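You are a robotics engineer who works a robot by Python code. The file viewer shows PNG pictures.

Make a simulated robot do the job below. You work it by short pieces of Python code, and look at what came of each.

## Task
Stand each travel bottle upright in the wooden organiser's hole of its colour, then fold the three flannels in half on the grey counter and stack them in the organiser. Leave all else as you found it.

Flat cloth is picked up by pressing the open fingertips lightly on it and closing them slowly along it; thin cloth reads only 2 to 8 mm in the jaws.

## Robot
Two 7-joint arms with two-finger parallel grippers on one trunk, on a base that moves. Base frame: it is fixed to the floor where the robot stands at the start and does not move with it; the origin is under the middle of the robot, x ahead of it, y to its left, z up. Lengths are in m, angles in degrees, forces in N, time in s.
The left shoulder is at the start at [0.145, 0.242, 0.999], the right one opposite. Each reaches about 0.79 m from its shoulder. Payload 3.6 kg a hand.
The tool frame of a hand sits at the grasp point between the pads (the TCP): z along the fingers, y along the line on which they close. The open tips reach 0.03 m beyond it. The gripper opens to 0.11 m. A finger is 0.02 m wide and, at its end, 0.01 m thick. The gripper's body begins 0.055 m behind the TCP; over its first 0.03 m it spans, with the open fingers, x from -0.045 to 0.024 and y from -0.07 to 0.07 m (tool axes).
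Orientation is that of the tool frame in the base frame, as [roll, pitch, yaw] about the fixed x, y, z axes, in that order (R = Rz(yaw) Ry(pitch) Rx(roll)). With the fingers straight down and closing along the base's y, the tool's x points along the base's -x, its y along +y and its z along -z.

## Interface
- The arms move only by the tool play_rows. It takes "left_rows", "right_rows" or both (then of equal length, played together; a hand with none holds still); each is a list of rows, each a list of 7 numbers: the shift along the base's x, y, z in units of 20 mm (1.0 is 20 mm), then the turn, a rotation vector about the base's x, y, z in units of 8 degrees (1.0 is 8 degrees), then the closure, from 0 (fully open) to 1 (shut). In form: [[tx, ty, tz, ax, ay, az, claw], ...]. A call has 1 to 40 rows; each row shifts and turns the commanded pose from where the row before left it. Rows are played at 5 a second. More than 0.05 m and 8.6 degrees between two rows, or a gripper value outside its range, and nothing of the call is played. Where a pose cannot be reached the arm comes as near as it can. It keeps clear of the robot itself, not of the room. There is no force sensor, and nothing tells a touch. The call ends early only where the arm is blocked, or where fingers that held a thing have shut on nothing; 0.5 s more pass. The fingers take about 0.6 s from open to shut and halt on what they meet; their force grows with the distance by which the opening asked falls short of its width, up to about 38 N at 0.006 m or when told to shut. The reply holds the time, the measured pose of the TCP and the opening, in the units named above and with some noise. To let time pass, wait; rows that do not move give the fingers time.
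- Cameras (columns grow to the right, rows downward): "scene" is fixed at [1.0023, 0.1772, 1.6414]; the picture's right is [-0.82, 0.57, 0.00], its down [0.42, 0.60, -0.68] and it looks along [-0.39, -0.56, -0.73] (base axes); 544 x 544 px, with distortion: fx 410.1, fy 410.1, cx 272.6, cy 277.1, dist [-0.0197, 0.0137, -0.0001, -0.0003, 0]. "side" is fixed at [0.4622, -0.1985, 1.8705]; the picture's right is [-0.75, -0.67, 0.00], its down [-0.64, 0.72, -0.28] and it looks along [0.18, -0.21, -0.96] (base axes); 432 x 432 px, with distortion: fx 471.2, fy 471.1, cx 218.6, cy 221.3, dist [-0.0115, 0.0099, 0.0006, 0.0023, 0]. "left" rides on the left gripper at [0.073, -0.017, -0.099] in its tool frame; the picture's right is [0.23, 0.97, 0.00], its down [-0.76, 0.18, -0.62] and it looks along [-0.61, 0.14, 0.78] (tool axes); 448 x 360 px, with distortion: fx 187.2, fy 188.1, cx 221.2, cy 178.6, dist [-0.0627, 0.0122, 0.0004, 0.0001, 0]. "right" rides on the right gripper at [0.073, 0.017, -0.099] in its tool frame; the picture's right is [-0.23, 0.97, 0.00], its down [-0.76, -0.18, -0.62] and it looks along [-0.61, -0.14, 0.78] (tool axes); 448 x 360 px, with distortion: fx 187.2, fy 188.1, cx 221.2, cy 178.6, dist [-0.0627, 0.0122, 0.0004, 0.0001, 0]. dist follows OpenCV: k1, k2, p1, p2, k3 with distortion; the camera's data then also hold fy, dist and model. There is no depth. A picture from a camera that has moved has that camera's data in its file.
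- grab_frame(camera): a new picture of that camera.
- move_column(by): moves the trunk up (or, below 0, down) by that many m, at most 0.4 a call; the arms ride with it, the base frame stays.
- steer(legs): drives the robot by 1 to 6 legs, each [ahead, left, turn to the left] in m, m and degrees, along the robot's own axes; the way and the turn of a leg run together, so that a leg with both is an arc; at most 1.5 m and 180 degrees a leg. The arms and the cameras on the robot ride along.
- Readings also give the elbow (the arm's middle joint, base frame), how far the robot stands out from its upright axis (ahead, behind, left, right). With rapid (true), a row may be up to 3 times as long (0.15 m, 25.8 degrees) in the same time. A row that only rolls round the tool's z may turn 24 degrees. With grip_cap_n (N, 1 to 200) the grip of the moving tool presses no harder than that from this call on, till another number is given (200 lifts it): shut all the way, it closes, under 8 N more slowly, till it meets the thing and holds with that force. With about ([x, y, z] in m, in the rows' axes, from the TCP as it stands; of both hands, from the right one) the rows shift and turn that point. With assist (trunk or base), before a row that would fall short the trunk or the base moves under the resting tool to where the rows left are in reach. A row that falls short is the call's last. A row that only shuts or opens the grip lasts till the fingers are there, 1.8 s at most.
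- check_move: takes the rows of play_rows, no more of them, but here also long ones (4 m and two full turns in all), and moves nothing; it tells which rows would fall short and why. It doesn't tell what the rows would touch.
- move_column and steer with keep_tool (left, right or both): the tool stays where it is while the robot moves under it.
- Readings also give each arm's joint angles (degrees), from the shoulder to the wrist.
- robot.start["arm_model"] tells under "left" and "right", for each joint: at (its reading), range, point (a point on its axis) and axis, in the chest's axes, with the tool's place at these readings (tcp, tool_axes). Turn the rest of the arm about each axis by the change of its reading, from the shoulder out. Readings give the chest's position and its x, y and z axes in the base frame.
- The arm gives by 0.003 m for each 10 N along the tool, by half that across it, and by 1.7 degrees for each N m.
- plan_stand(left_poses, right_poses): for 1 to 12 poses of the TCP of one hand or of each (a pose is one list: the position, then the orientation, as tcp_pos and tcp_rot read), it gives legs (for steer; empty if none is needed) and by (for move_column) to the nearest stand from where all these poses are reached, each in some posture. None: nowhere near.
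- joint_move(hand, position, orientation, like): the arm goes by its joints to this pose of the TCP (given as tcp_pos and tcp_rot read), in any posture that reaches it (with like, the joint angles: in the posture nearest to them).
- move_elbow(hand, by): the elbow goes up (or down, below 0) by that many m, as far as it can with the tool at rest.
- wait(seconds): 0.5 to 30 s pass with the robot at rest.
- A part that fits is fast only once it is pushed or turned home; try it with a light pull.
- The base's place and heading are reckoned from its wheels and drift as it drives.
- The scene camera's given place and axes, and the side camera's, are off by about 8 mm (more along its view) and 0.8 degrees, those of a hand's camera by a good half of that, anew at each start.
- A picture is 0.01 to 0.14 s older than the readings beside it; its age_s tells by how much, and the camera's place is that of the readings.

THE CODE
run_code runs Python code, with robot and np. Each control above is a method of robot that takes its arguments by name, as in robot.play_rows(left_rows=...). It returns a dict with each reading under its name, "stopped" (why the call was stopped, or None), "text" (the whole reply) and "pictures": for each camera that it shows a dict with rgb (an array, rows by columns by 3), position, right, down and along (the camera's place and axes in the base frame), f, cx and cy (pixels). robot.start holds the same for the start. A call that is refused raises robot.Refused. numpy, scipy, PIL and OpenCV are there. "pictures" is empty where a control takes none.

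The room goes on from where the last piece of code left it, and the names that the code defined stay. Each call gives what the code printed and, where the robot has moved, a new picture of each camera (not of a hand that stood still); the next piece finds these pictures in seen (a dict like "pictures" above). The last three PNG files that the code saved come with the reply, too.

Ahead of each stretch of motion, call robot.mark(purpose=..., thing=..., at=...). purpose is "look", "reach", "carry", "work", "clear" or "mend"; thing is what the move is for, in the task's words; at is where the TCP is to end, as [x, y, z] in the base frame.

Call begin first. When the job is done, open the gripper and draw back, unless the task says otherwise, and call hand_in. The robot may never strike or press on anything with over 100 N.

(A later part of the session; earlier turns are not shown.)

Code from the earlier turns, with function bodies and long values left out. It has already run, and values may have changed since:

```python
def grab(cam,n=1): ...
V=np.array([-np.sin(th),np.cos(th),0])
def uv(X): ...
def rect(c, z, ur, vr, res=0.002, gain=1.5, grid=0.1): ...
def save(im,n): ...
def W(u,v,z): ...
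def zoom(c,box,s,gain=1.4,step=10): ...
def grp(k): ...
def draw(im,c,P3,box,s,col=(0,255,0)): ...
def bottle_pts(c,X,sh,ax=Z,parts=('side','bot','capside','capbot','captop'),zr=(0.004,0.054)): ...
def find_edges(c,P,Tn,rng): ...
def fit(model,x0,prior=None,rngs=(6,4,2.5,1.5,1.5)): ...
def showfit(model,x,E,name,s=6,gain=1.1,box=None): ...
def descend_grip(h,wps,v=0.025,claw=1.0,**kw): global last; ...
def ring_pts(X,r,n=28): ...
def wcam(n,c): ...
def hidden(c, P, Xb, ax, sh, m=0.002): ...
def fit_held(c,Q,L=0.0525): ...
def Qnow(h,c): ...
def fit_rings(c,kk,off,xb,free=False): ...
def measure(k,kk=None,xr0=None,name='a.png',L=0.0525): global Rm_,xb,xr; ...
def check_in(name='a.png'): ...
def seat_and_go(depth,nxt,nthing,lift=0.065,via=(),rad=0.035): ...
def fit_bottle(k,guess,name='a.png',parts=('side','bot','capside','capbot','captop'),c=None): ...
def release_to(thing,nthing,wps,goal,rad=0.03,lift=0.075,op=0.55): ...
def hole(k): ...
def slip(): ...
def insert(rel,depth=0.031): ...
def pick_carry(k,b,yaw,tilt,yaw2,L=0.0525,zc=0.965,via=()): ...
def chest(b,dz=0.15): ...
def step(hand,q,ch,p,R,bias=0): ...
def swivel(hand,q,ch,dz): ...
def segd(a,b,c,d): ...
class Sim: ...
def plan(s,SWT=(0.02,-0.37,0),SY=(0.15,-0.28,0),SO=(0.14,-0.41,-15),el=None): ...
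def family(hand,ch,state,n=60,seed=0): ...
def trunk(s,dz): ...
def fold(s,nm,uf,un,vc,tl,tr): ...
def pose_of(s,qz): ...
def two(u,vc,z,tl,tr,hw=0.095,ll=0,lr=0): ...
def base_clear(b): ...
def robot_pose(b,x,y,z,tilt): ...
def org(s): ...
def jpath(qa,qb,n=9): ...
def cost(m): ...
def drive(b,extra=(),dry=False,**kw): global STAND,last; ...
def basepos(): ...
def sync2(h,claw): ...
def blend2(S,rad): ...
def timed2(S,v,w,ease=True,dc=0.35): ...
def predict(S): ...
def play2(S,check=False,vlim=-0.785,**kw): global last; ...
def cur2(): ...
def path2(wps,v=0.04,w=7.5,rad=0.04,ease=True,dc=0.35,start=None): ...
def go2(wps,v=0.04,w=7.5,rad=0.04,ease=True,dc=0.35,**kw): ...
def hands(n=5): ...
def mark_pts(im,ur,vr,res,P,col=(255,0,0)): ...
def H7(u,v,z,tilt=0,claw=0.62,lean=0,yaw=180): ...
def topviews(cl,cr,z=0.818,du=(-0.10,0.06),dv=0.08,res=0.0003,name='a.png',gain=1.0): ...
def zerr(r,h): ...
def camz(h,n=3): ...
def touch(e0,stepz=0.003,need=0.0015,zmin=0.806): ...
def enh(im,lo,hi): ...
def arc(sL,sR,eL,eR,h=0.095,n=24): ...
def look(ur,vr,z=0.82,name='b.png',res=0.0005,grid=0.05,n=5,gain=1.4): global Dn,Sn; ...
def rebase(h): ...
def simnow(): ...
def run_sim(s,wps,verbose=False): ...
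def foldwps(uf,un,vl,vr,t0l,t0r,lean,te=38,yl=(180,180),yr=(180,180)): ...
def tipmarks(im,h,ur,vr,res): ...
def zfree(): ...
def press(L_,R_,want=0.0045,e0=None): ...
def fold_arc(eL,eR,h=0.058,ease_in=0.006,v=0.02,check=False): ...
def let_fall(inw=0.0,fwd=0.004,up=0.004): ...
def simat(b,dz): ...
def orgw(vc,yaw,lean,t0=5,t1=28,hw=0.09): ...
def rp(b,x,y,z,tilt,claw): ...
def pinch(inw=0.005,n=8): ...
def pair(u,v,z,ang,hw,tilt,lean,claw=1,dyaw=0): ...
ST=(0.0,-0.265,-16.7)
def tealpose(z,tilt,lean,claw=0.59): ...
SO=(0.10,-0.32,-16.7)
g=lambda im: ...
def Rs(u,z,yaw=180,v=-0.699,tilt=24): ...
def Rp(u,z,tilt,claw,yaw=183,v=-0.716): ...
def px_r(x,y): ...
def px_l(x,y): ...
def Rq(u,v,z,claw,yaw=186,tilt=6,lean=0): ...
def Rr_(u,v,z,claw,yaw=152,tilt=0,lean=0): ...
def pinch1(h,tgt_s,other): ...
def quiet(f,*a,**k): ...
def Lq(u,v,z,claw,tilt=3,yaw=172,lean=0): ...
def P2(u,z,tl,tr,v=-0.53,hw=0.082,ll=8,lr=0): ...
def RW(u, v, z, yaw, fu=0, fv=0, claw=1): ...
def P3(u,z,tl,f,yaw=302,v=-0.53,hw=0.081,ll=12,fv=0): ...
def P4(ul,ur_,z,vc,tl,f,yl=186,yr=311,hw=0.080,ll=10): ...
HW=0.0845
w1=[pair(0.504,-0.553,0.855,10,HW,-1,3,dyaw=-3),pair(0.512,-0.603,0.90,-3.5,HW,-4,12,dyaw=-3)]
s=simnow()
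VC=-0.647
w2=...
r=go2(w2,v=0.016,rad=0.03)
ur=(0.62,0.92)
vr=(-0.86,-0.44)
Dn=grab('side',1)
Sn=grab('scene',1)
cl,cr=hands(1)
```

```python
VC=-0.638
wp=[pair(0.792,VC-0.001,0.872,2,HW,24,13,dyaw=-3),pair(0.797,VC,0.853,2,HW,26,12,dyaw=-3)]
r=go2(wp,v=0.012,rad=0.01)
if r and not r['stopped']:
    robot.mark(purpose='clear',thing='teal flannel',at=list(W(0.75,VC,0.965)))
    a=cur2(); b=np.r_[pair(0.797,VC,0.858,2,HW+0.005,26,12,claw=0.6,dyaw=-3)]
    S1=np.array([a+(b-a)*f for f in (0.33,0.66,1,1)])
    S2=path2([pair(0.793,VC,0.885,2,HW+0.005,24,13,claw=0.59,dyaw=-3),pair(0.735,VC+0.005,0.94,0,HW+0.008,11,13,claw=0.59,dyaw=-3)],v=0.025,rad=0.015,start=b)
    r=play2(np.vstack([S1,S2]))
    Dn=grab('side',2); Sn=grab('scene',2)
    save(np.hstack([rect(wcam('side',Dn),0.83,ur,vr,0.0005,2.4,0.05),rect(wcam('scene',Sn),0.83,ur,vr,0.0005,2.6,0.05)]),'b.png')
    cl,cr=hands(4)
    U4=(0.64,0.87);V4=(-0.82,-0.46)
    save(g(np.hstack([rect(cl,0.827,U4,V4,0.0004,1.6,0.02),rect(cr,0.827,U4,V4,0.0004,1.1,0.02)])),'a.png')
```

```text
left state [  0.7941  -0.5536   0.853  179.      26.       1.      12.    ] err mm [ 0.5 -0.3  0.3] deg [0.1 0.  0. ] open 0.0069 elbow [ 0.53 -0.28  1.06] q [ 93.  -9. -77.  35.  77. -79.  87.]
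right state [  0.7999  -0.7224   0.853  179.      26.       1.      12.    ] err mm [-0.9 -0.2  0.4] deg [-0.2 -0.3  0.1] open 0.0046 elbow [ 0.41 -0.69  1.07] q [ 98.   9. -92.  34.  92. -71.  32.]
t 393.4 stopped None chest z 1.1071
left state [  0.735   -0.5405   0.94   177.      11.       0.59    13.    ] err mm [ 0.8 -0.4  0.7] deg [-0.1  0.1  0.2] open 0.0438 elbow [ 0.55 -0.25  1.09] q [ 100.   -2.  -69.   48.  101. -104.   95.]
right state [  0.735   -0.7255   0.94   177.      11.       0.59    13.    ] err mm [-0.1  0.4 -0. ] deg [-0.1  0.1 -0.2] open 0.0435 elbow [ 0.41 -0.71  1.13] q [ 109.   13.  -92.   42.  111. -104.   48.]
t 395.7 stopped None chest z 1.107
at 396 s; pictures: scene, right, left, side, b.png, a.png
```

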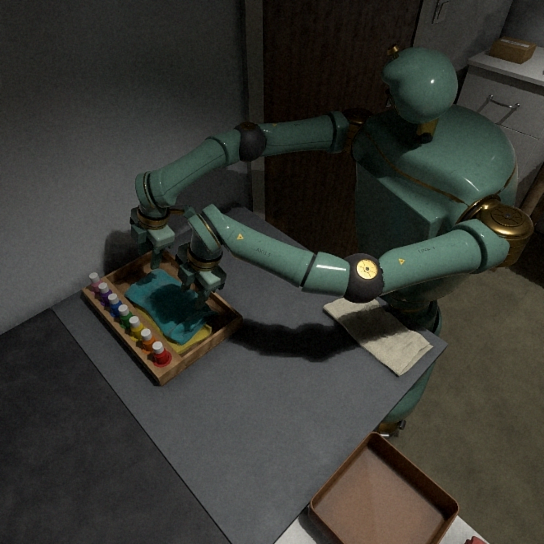

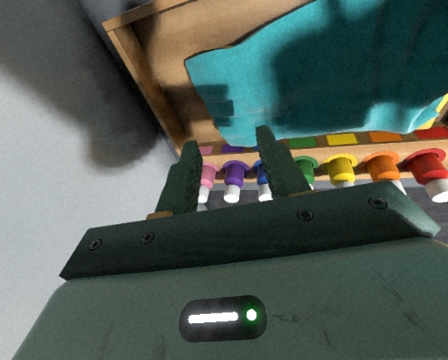

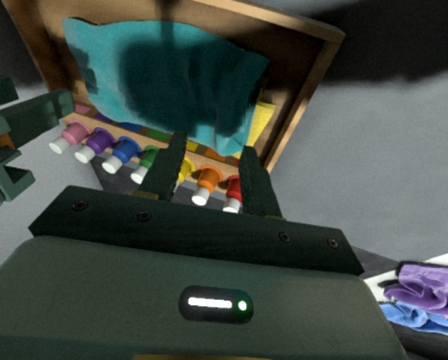

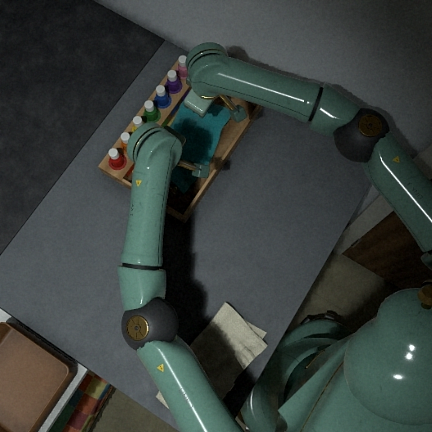

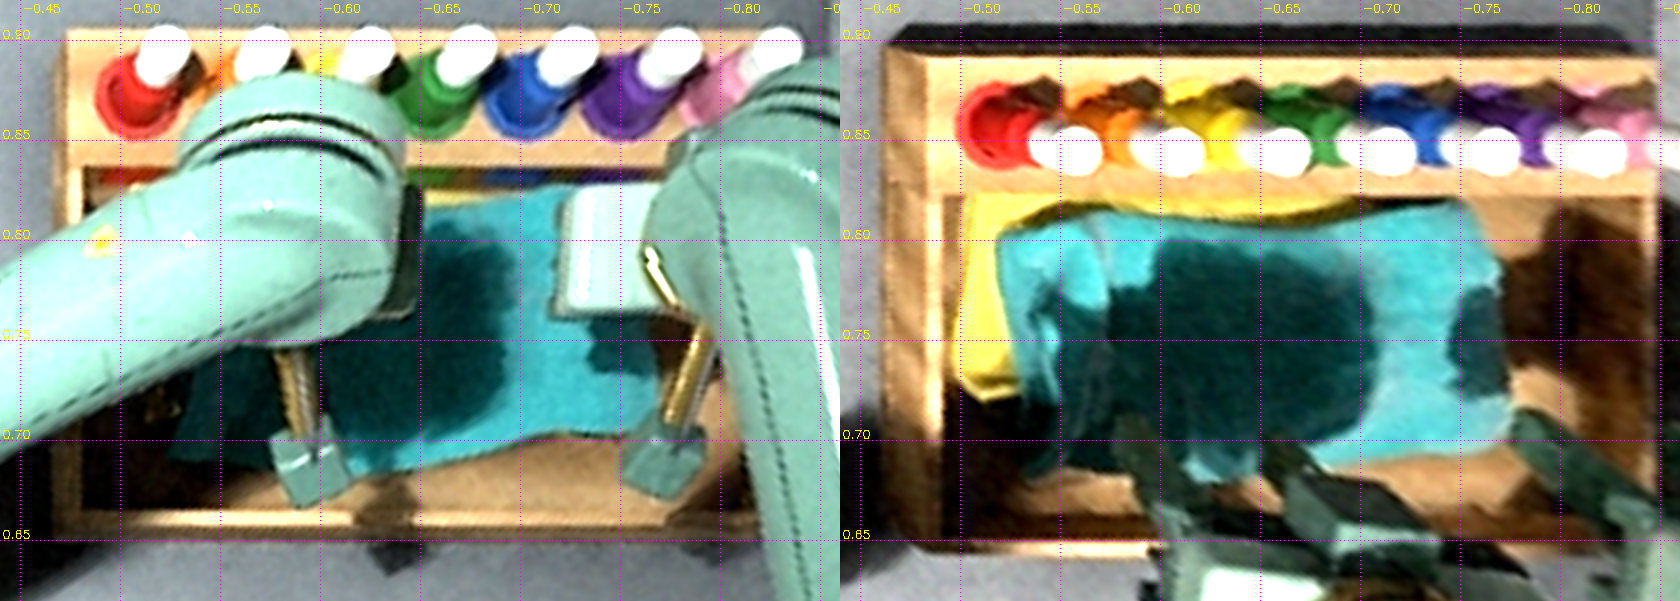

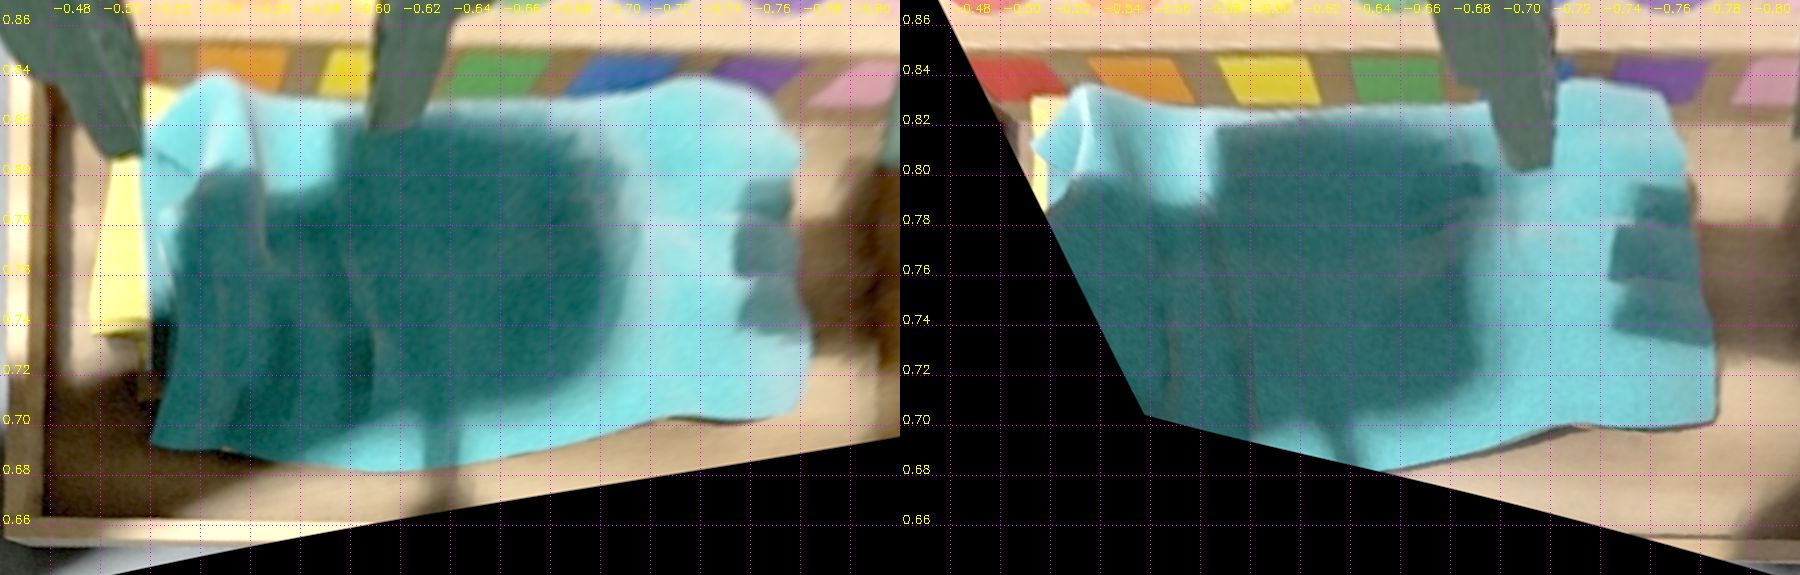

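```python
cl,cr=hands(8); Sn=grab('scene',8); Dn=grab('side',8)
save(np.hstack([g(zoom(cl,(205,35,305,165),7,1.8)),g(zoom(cl,(45,0,135,130),7,1.2)),g(zoom(cr,(170,35,250,165),7,1.0))]),'a.png')
save(np.hstack([g(zoom(Sn,(115,255,235,365),8,1.7)),g(zoom(Dn,(160,90,260,200),8,1.4))]),'b.png')
```

```text
at 396 s; pictures: a.png, b.png
```

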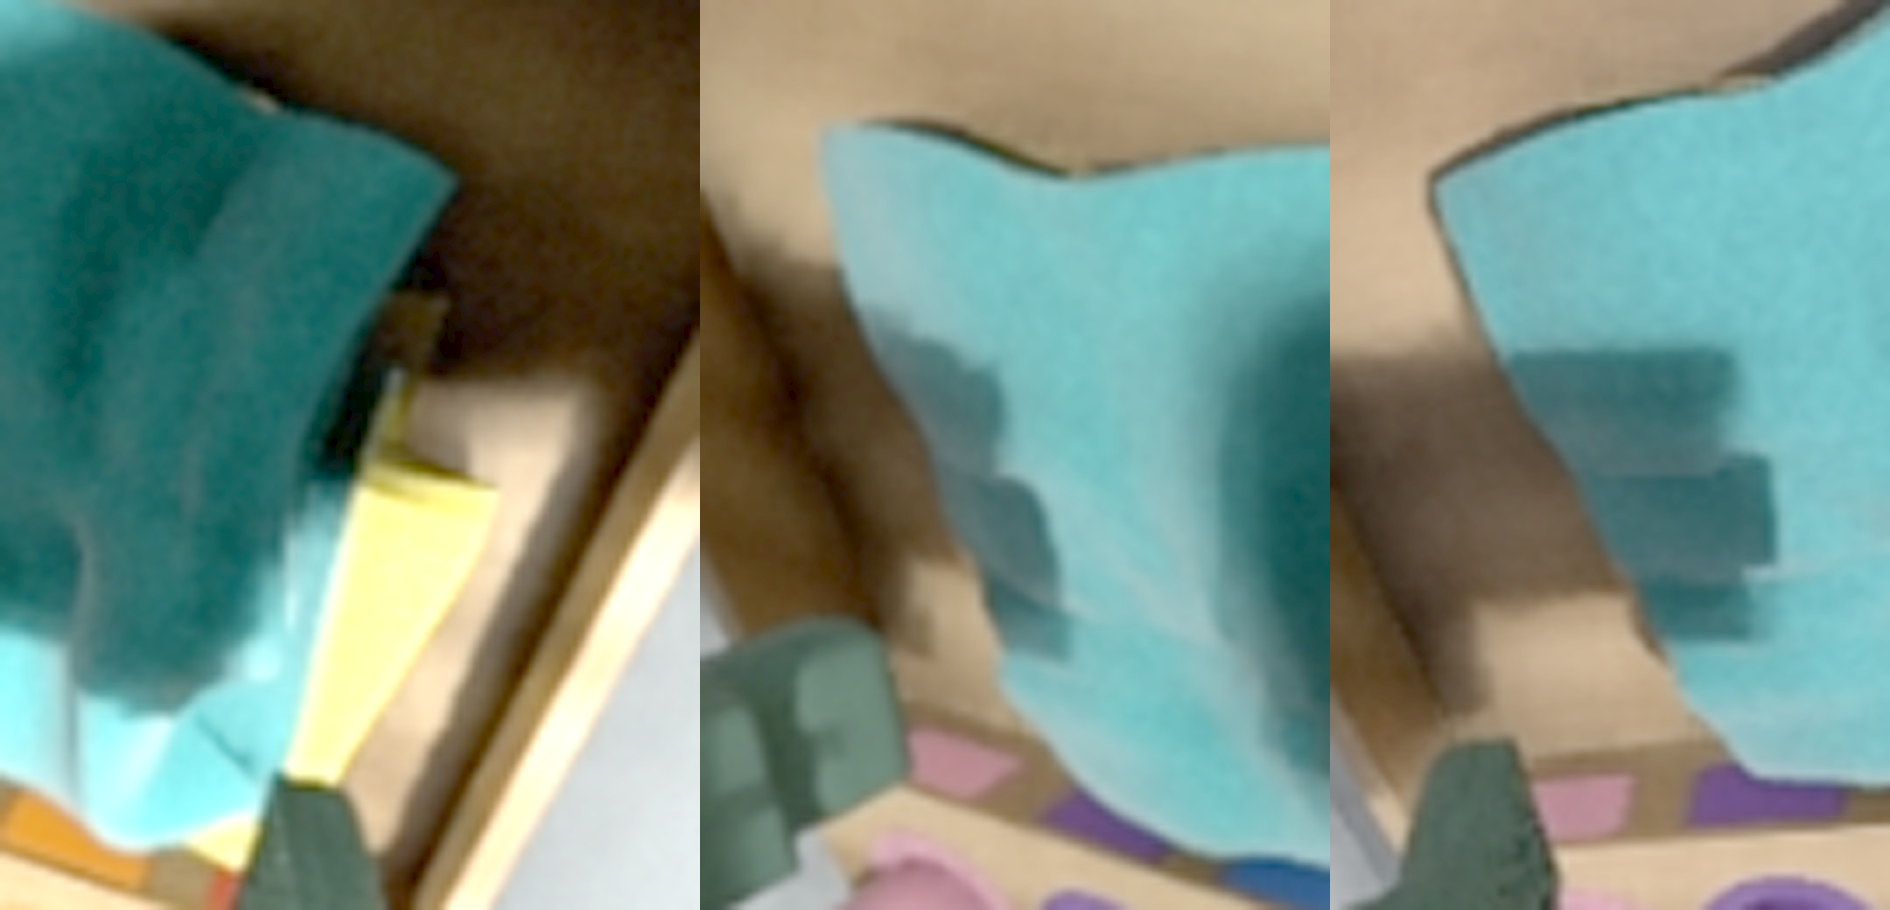

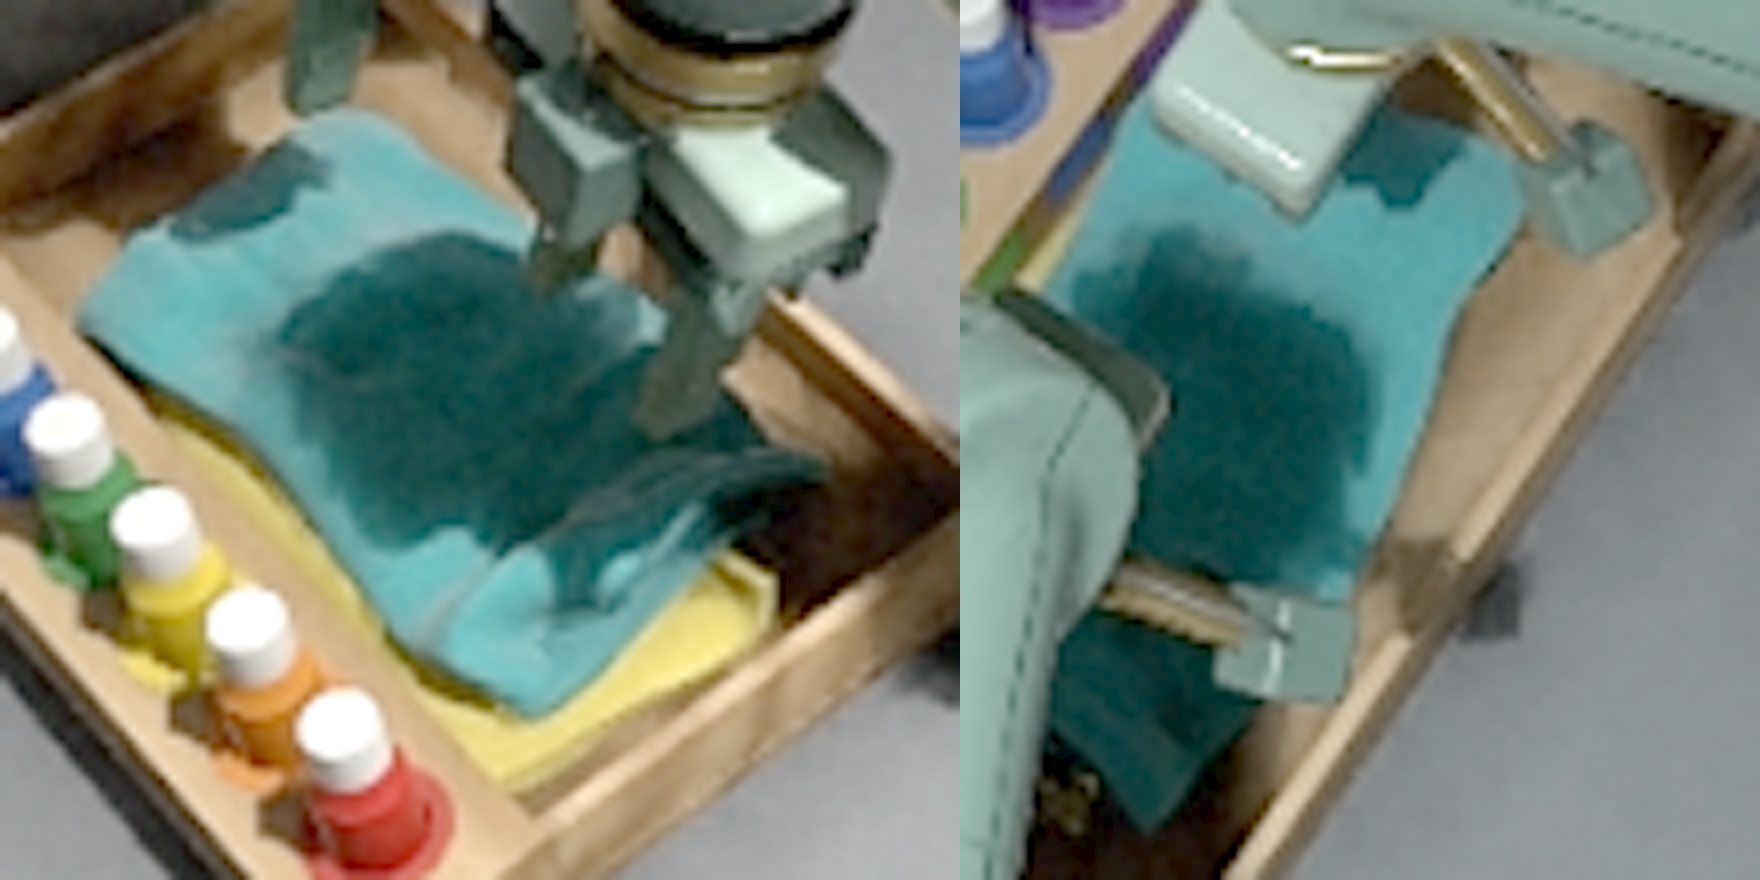

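```python
def whitepose(z,tilt,lean,claw=0.59): return (H7(0.483,-0.147,z,tilt,claw,lean,177),H7(0.466,-0.349,z,tilt,claw,lean,175))
for b in (ST,(0.0,-0.262,-12),(-0.015,-0.25,-14)):
    s=simnow(); quiet(s.drive,b)
    print(b,np.round(run_sim(s,[pair(0.54,-0.36,0.93,-2,0.097,4,6,0.59,-2),whitepose(0.87,0,0),whitepose(0.822,0,0),pair(0.485,-0.25,0.90,-4,0.09,2,0),pair(0.49,-0.30,0.985,-3,0.09,6,2),pair(0.48,-0.57,0.985,0,0.09,-6,14)],True),3))
    quiet(s.drive,SO); print([uv(s.pose(h)[0]).round(3) for h in('left','right')],s.pose('right')[2][3]@V)
drive(ST,dry=True)
```

```text
e0.000 vmin -0.67 | el [0.47 0.04 1.08] q [  97   40  -73  107  126 -119  119] | el [ 0.32 -0.64  1.15] q [ 113   10  -96   78  129 -110   91] arms 0.19
          e0.000 vmin -0.67 | el [0.41 0.13 1.07] q [  89   60  -76  126  125 -117  118] | el [ 0.33 -0.6   1.12] q [ 108    3  -97   89  125 -100  104] arms 0.20
          e0.000 vmin -0.67 | el [0.41 0.13 1.04] q [  82   60  -76  125  114 -112  114] | el [ 0.33 -0.6   1.09] q [102   3 -99  87 118 -97 103] arms 0.20
          e0.000 vmin -0.67 | el [0.42 0.12 1.08] q [  95   58  -76  125  129 -121  120] | el [ 0.33 -0.59  1.14] q [ 110    1  -95   86  127 -103  104] arms 0.18
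          e0.000 vmin -0.67 | el [0.45 0.08 1.13] q [ 110   49  -77  121  141 -125  131] | el [ 0.31 -0.63  1.19] q [ 120    8  -92   90  136 -110  103] arms 0.18
          e0.000 vmin -0.74 | el [ 0.47 -0.15  1.12] q [ 105    6  -75   78  131 -112  126] | el [ 0.25 -0.74  1.18] q [ 121   32 -100   83  144 -131   80] arms 0.18
(0.0, -0.265, -16.7) [ 0.    -0.739 18.044  1.04 ]
[array([ 0.583, -0.528,  1.014]), array([ 0.583, -0.708,  1.014])] -0.7942291571559842
          e0.000 vmin -0.66 | el [0.45 0.03 1.08] q [  97   32  -73  102  125 -120  117] | el [ 0.33 -0.65  1.16] q [ 114   18  -97   86  129 -110   94] arms 0.19
          e0.000 vmin -0.66 | el [0.41 0.13 1.06] q [  91   52  -77  121  125 -119  118] | el [ 0.35 -0.61  1.12] q [ 108   10  -98   95  125 -100  108] arms 0.20
          e0.000 vmin -0.66 | el [0.4  0.13 1.03] q [  83   51  -77  120  115 -114  114] | el [ 0.35 -0.61  1.09] q [102  10 -99  94 117 -97 106] arms 0.20
          e0.000 vmin -0.66 | el [0.42 0.12 1.08] q [  96   49  -77  120  129 -121  120] | el [ 0.35 -0.6   1.14] q [ 111    9  -96   93  127 -102  107] arms 0.18
          e0.000 vmin -0.66 | el [0.44 0.08 1.14] q [ 110   41  -78  116  139 -124  128] | el [ 0.33 -0.64  1.19] q [ 121   16  -93   96  136 -109  106] arms 0.18
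          e0.000 vmin -0.75 | el [ 0.45 -0.15  1.12] q [ 106   -3  -75   70  131 -112  121] | el [ 0.25 -0.75  1.18] q [ 123   41 -102   89  145 -132   83] arms 0.18
(0.0, -0.262, -12) [ 0.    -0.748 19.348  1.032]
[array([ 0.564, -0.57 ,  1.014]), array([ 0.549, -0.749,  1.014])] -0.825163559186922
          e0.000 vmin -0.64 | el [0.45 0.03 1.08] q [  97   32  -73   99  125 -120  116] | el [ 0.31 -0.63  1.15] q [ 113   15  -96   78  128 -111   89] arms 0.19
          e0.000 vmin -0.64 | el [0.4  0.13 1.06] q [  90   52  -77  119  125 -119  117] | el [ 0.33 -0.6   1.12] q [ 107    8  -97   90  125 -101  103] arms 0.20
          e0.000 vmin -0.64 | el [0.4  0.13 1.03] q [  83   51  -77  118  115 -114  113] | el [ 0.33 -0.6   1.09] q [102   8 -98  88 118 -97 101] arms 0.20
          e0.000 vmin -0.64 | el [0.41 0.12 1.08] q [  96   50  -77  118  128 -121  119] | el [ 0.33 -0.59  1.14] q [ 110    6  -95   87  127 -103  103] arms 0.18
          e0.000 vmin -0.64 | el [0.43 0.08 1.13] q [ 110   41  -78  113  138 -125  128] | el [ 0.31 -0.62  1.19] q [ 120   13  -92   90  135 -110  101] arms 0.18
          e0.000 vmin -0.73 | el [ 0.43 -0.16  1.12] q [ 106   -2  -74   66  130 -113  119] | el [ 0.24 -0.73  1.18] q [ 121   36 -100   81  143 -132   78] arms 0.18
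(-0.015, -0.25, -14) [ 0.    -0.727 20.528  1.032]
[array([ 0.587, -0.566,  1.014]), array([ 0.579, -0.746,  1.014])] -0.8084274553029469
leg [-0.105  0.028  0.   ]
{'bin': 0.123, 'pedal': 0.124, 'leg': 0.05, 'wall': 0.22} min v of extras [np.float64(-0.71)] end [ 0.042 -0.262]
at 396 s; pictures: none, as the robot has not moved
```

```python
robot.mark(purpose='reach',thing='white flannel',at=list(W(0.475,-0.248,0.855)))
r=drive(ST)
for h in('left','right'): sync2(h,0.59)
print(cur2().round(3))
L,R=whitepose(0.860,0,0)
r=go2([pair(0.54,-0.38,0.93,-2,0.097,4,6,0.59,-2),whitepose(0.895,0,0),(L,R)],v=0.035,rad=0.03)
if r:
    cl,cr=hands(4); topviews(cl,cr,z=0.823,gain=1.0,du=(-0.12,0.05))
    save(np.hstack([zoom(cl,(120,20,330,200),4,1.0),zoom(cr,(120,20,330,200),4,1.0)]),'b.png')
```

```text
leg [-0.105  0.028  0.   ]
{'bin': 0.123, 'pedal': 0.124, 'leg': 0.05, 'wall': 0.22} min v of extras [np.float64(-0.71)] end [ 0.042 -0.262]
base [  0.001  -0.27  -16.5  ] stopped None t 397.4
left [ 0.635 -0.478  0.968] [-166.7, 11.3, -171.0] 0.0438 elbow [ 0.45 -0.19  1.09]
right [ 0.635 -0.662  0.968] [-166.8, 11.2, -171.4] 0.0435 elbow [ 0.31 -0.65  1.13]
[  0.641  -0.485   0.94  177.222  10.959   0.59   13.053   0.64   -0.669   0.939 176.873  10.777   0.59   12.964]
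left state [  0.483  -0.147   0.86  177.      0.      0.59    0.   ] err mm [-0.5  0.4  0.4] deg [ 0.  -0.3 -0.1] open 0.0438 elbow [0.41 0.13 1.06] q [  88.   60.  -77.  126.  122. -116.  116.]
right state [  0.466  -0.349   0.86  175.      0.      0.59    0.   ] err mm [-0.4  0.5  0.5] deg [-0.1  0.1  0.2] open 0.0435 elbow [ 0.33 -0.6   1.12] q [107.   2. -99.  88. 124. -98. 103.]
t 400.8 stopped None chest z 1.1071
at 401 s; pictures: scene, right, left, side, a.png, b.png
```

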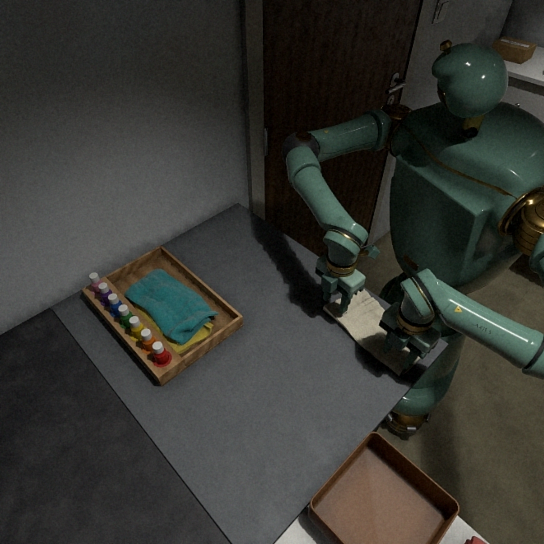

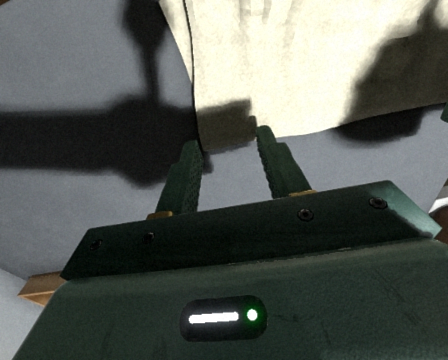

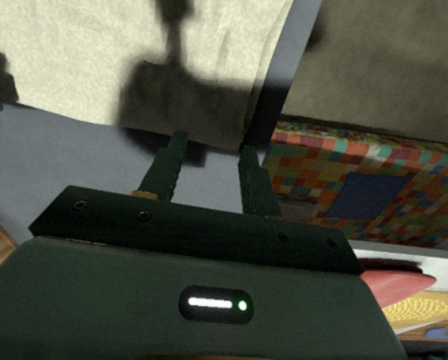

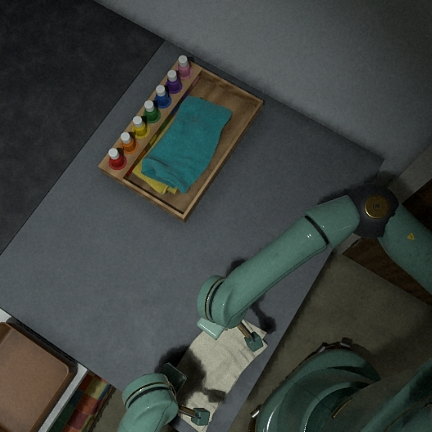

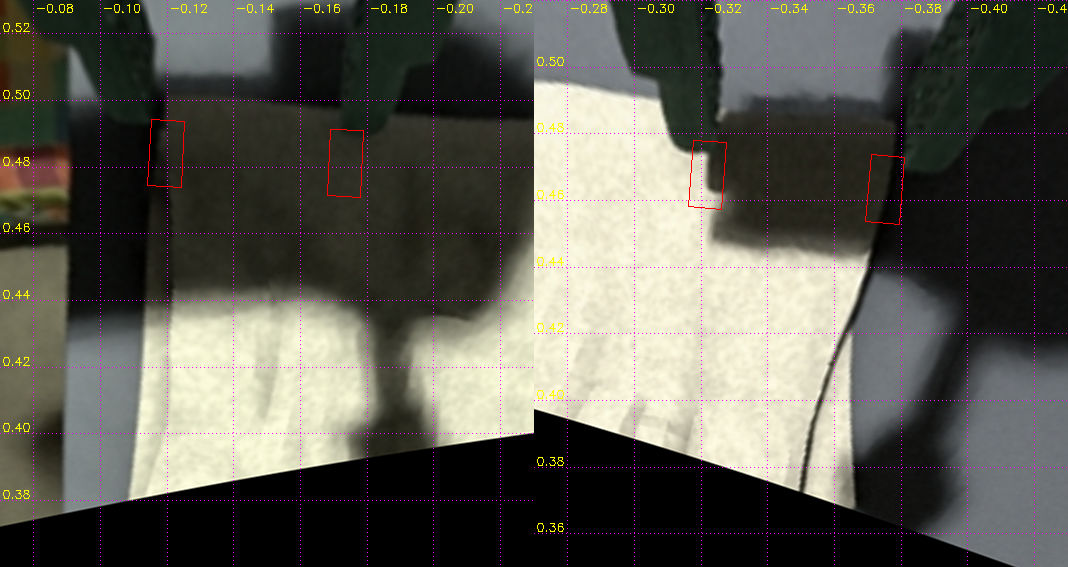

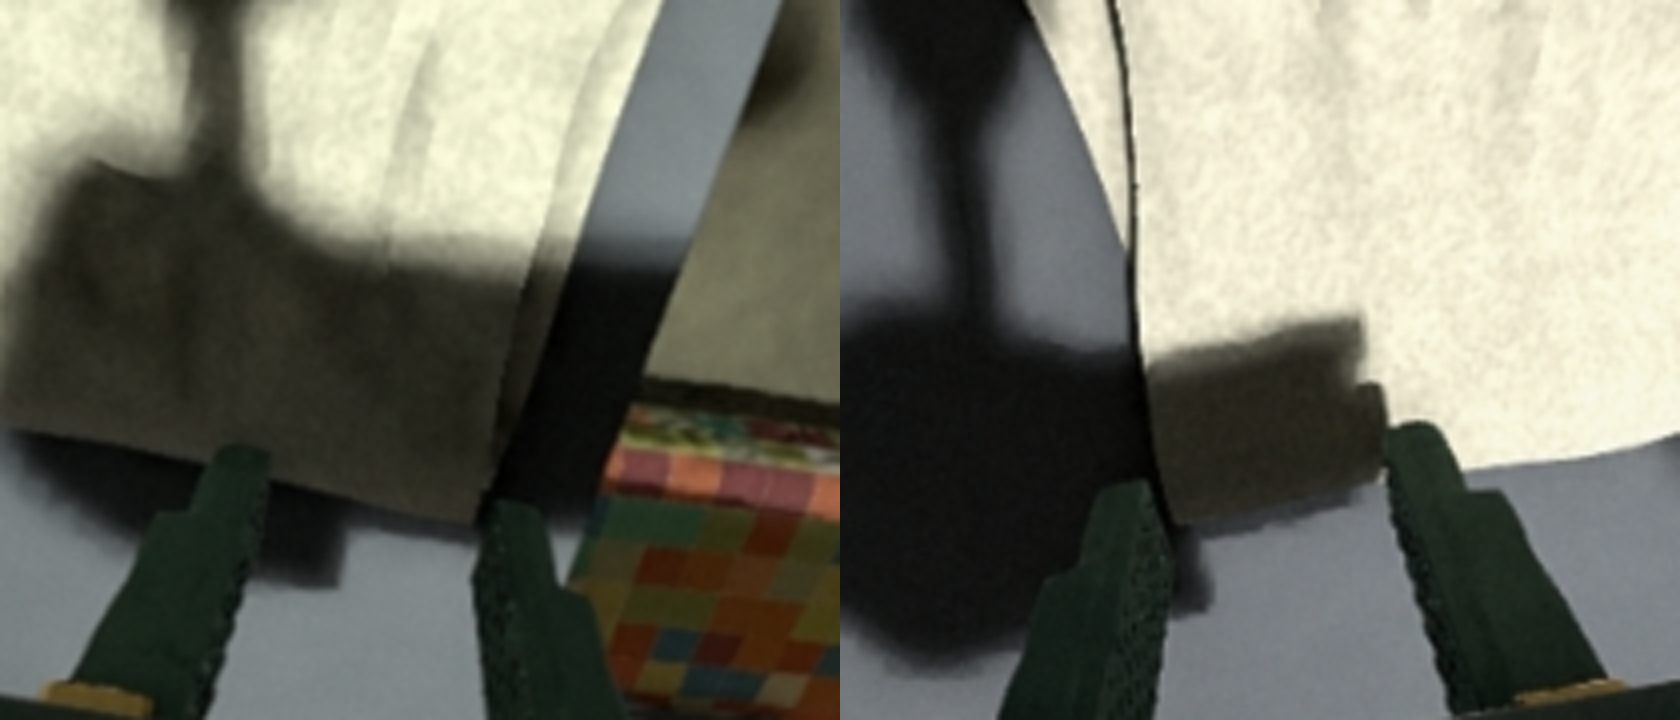

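```python
import inspect
L=H7(0.485,-0.153,0.8225,0,0.59,0,177); R=H7(0.466,-0.341,0.8215,0,0.59,0,175)
robot.mark(purpose="reach",thing="white flannel",at=[float(x) for x in W(0.485,-0.153,0.8225+0.03)])
press(L,R,want=0.0045)
r=pinch(0.008)
print(r['left_opening'],r['right_opening'],r['stopped'])
```

```text
left state [  0.485   -0.153    0.8225 177.       0.       0.59     0.    ] err mm [-1.1  1.1  4.9] deg [ 0.1 -0.4 -0.1] open 0.0437 elbow [0.41 0.13 1.05] q [  83.   59.  -78.  124.  115. -112.  114.]
right state [  0.466   -0.341    0.8215 175.       0.       0.59     0.    ] err mm [-0.6  1.5  4.9] deg [ 0.2 -0.2  0.1] open 0.0438 elbow [ 0.33 -0.59  1.1 ] q [ 103.    1. -100.   86.  119.  -95.  102.]
t 401.9 stopped None chest z 1.1075
give mm {'left': 4.5, 'right': 4.7}
contact z {'left': 0.827, 'right': 0.8262}
left state [  0.485   -0.161    0.8225 177.       0.       1.       0.    ] err mm [0.4 0.6 5.4] deg [ 0.3 -0.6  0.1] open 0.0039 elbow [0.41 0.12 1.04] q [  84.   57.  -78.  123.  115. -112.  115.]
right state [  0.466   -0.333    0.8215 175.       0.       1.       0.    ] err mm [-0.7  0.3  5.1] deg [ 0.3 -0.5 -0.2] open 0.0081 elbow [ 0.33 -0.59  1.1 ] q [ 103.   -0. -100.   85.  119.  -95.  103.]
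t 403.8 stopped None chest z 1.1071
0.0039 0.0081 None
at 404 s; pictures: scene, right, left, side, a.png
```

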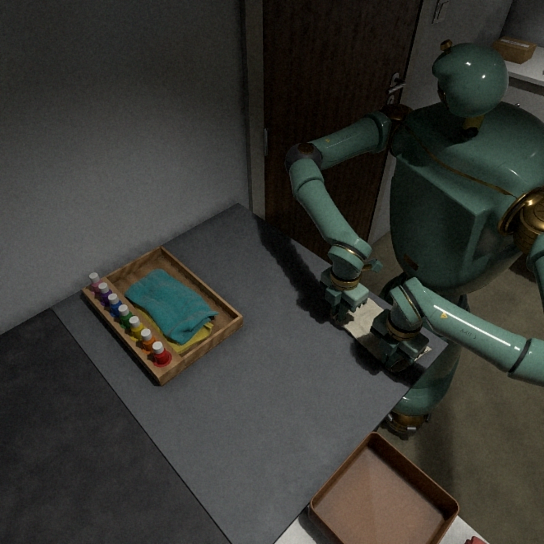

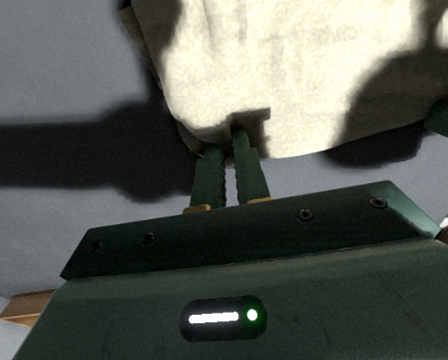

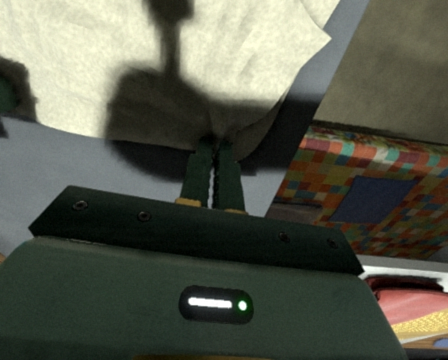

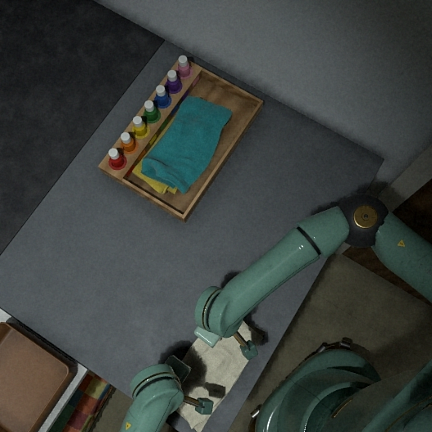

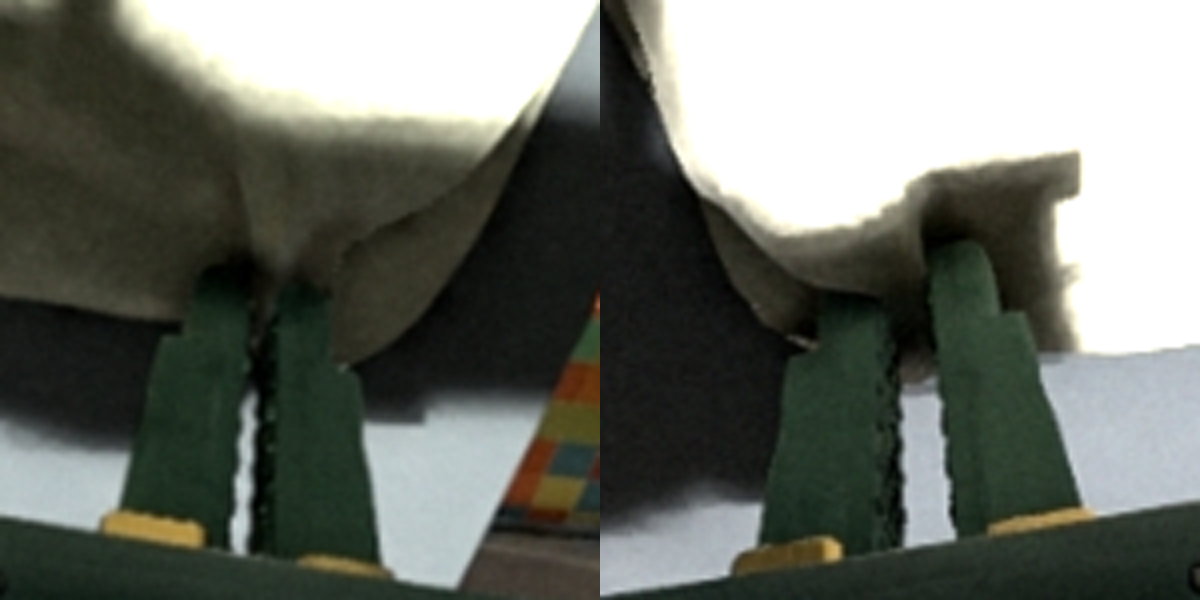

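```python
HW=0.0865
robot.mark(purpose="carry",thing="white flannel",at=[float(x) for x in W(0.78,-0.645,0.895)])
wps=[pair(0.478,-0.247,0.86,-6.3,HW,0,0,dyaw=2),pair(0.48,-0.25,0.91,-6,HW,0,2,dyaw=2),pair(0.485,-0.30,0.985,-4,HW,-2,5,dyaw=1),pair(0.48,-0.42,0.985,-1,HW,-5,10)]
r=go2(wps,v=0.025,rad=0.03)
print(r['left_opening'],r['right_opening'],r['stopped'])
Dn=grab('side',3); Sn=grab('scene',3)
save(np.hstack([zoom(Sn,(220,220,440,440),4,1.6),zoom(Dn,(110,180,330,400),4,1.6)]),'a.png')
```

```text
left state [  0.4815  -0.3335   0.985  179.      -5.       1.      10.    ] err mm [-0.3 -0.1  1.6] deg [ 0.   0.3 -0. ] open 0.0037 elbow [ 0.47 -0.02  1.13] q [ 106.   30.  -76.  103.  141. -117.  129.]
right state [  0.4785  -0.5065   0.985  179.      -5.       1.      10.    ] err mm [-1.1  0.4  0.6] deg [ 0.2  0.1 -0.3] open 0.0053 elbow [ 0.29 -0.67  1.2 ] q [ 124.   17. -100.   85.  149. -122.   92.]
t 407.1 stopped None chest z 1.1069
0.0037 0.0053 None
at 408 s; pictures: scene, right, left, side, a.png
```

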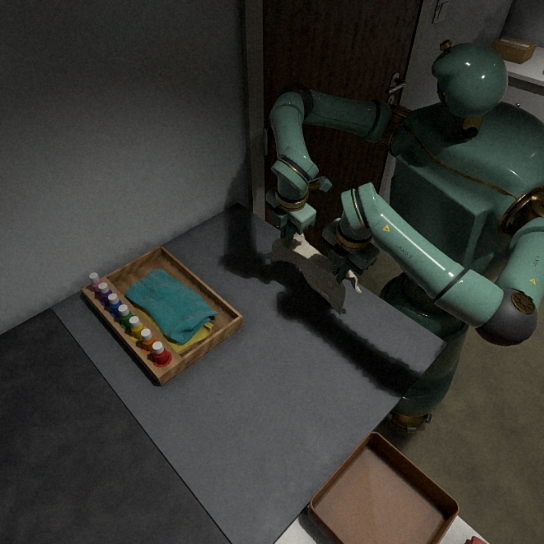

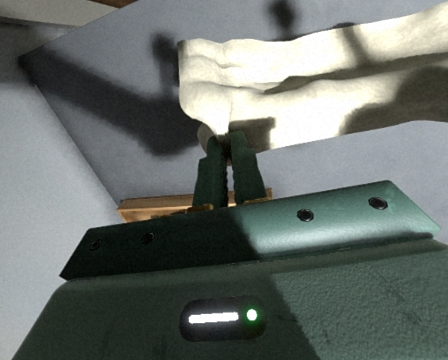

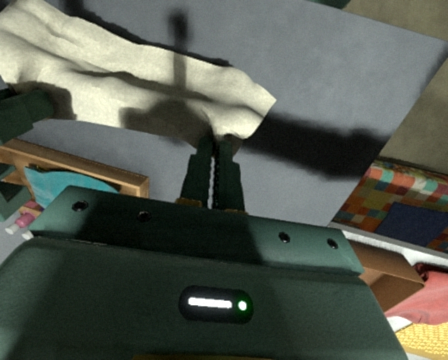

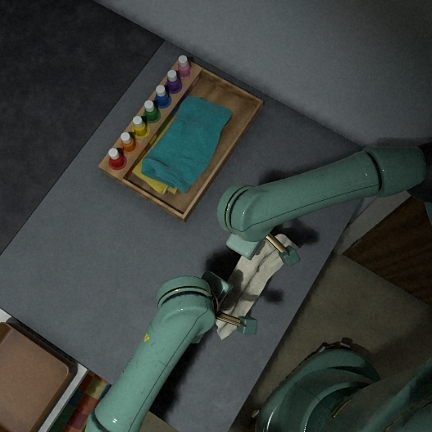

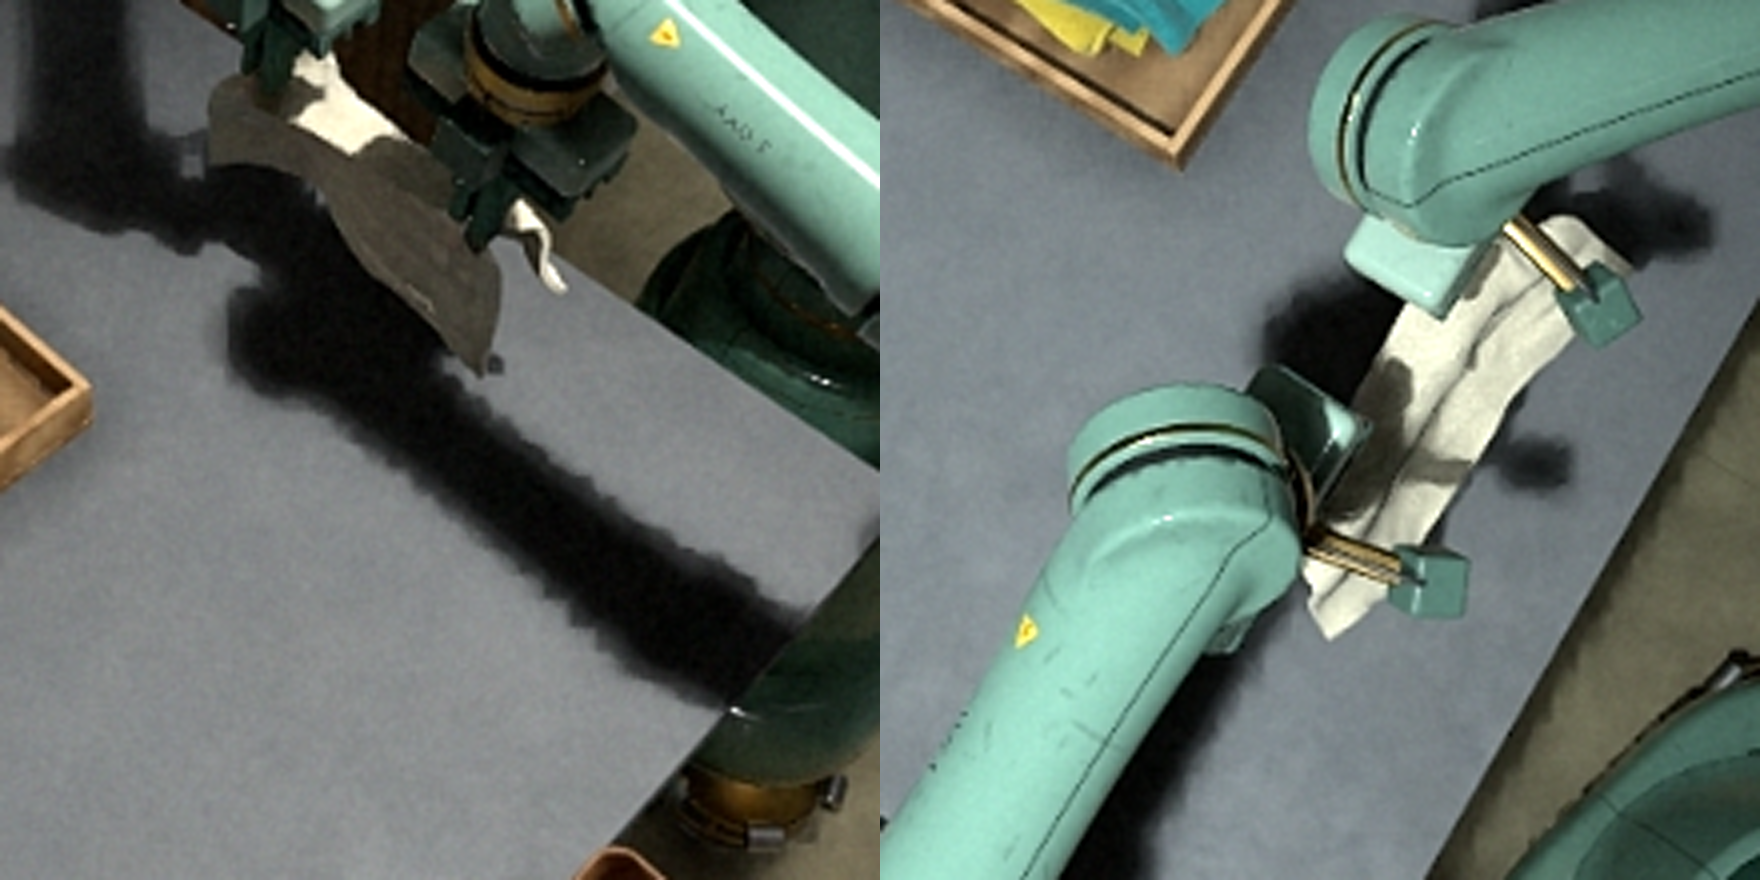

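```python
wps=[pair(0.47,-0.575,0.985,0,HW,-6,14),pair(0.535,-0.585,0.905,0,HW,-4,12,dyaw=-2)]
r=go2(wps,v=0.025,rad=0.03)
print(r['left_opening'],r['right_opening'],r['stopped'])
Dn=grab('side',3); Sn=grab('scene',3)
save(np.hstack([zoom(Sn,(150,190,370,410),4,1.6),zoom(Dn,(110,80,330,300),4,1.6)]),'a.png')
drive(SO,dry=True)
```

```text
left state [  0.535   -0.4985   0.905  178.      -4.       1.      12.    ] err mm [-0.4 -1.   0.5] deg [ 0.1  0.1 -0.1] open 0.0037 elbow [ 0.45 -0.18  1.08] q [  97.   -1.  -75.   60.  119. -108.  109.]
right state [  0.535   -0.6715   0.905  178.      -4.       1.      12.    ] err mm [-1.1  0.4  0.3] deg [0.2 0.2 0.2] open 0.0053 elbow [ 0.27 -0.72  1.12] q [ 108.   26.  -95.   67.  127. -120.   67.]
t 411.2 stopped None chest z 1.1067
0.0037 0.0053 None
leg [ 0.11 -0.02 -0.2 ]
{'bin': 0.116, 'pedal': 0.117, 'leg': 0.041, 'wall': 0.221} min v of extras [np.float64(-0.768)] end [ 0.15 -0.3 ]
at 412 s; pictures: scene, right, left, side, a.png
```

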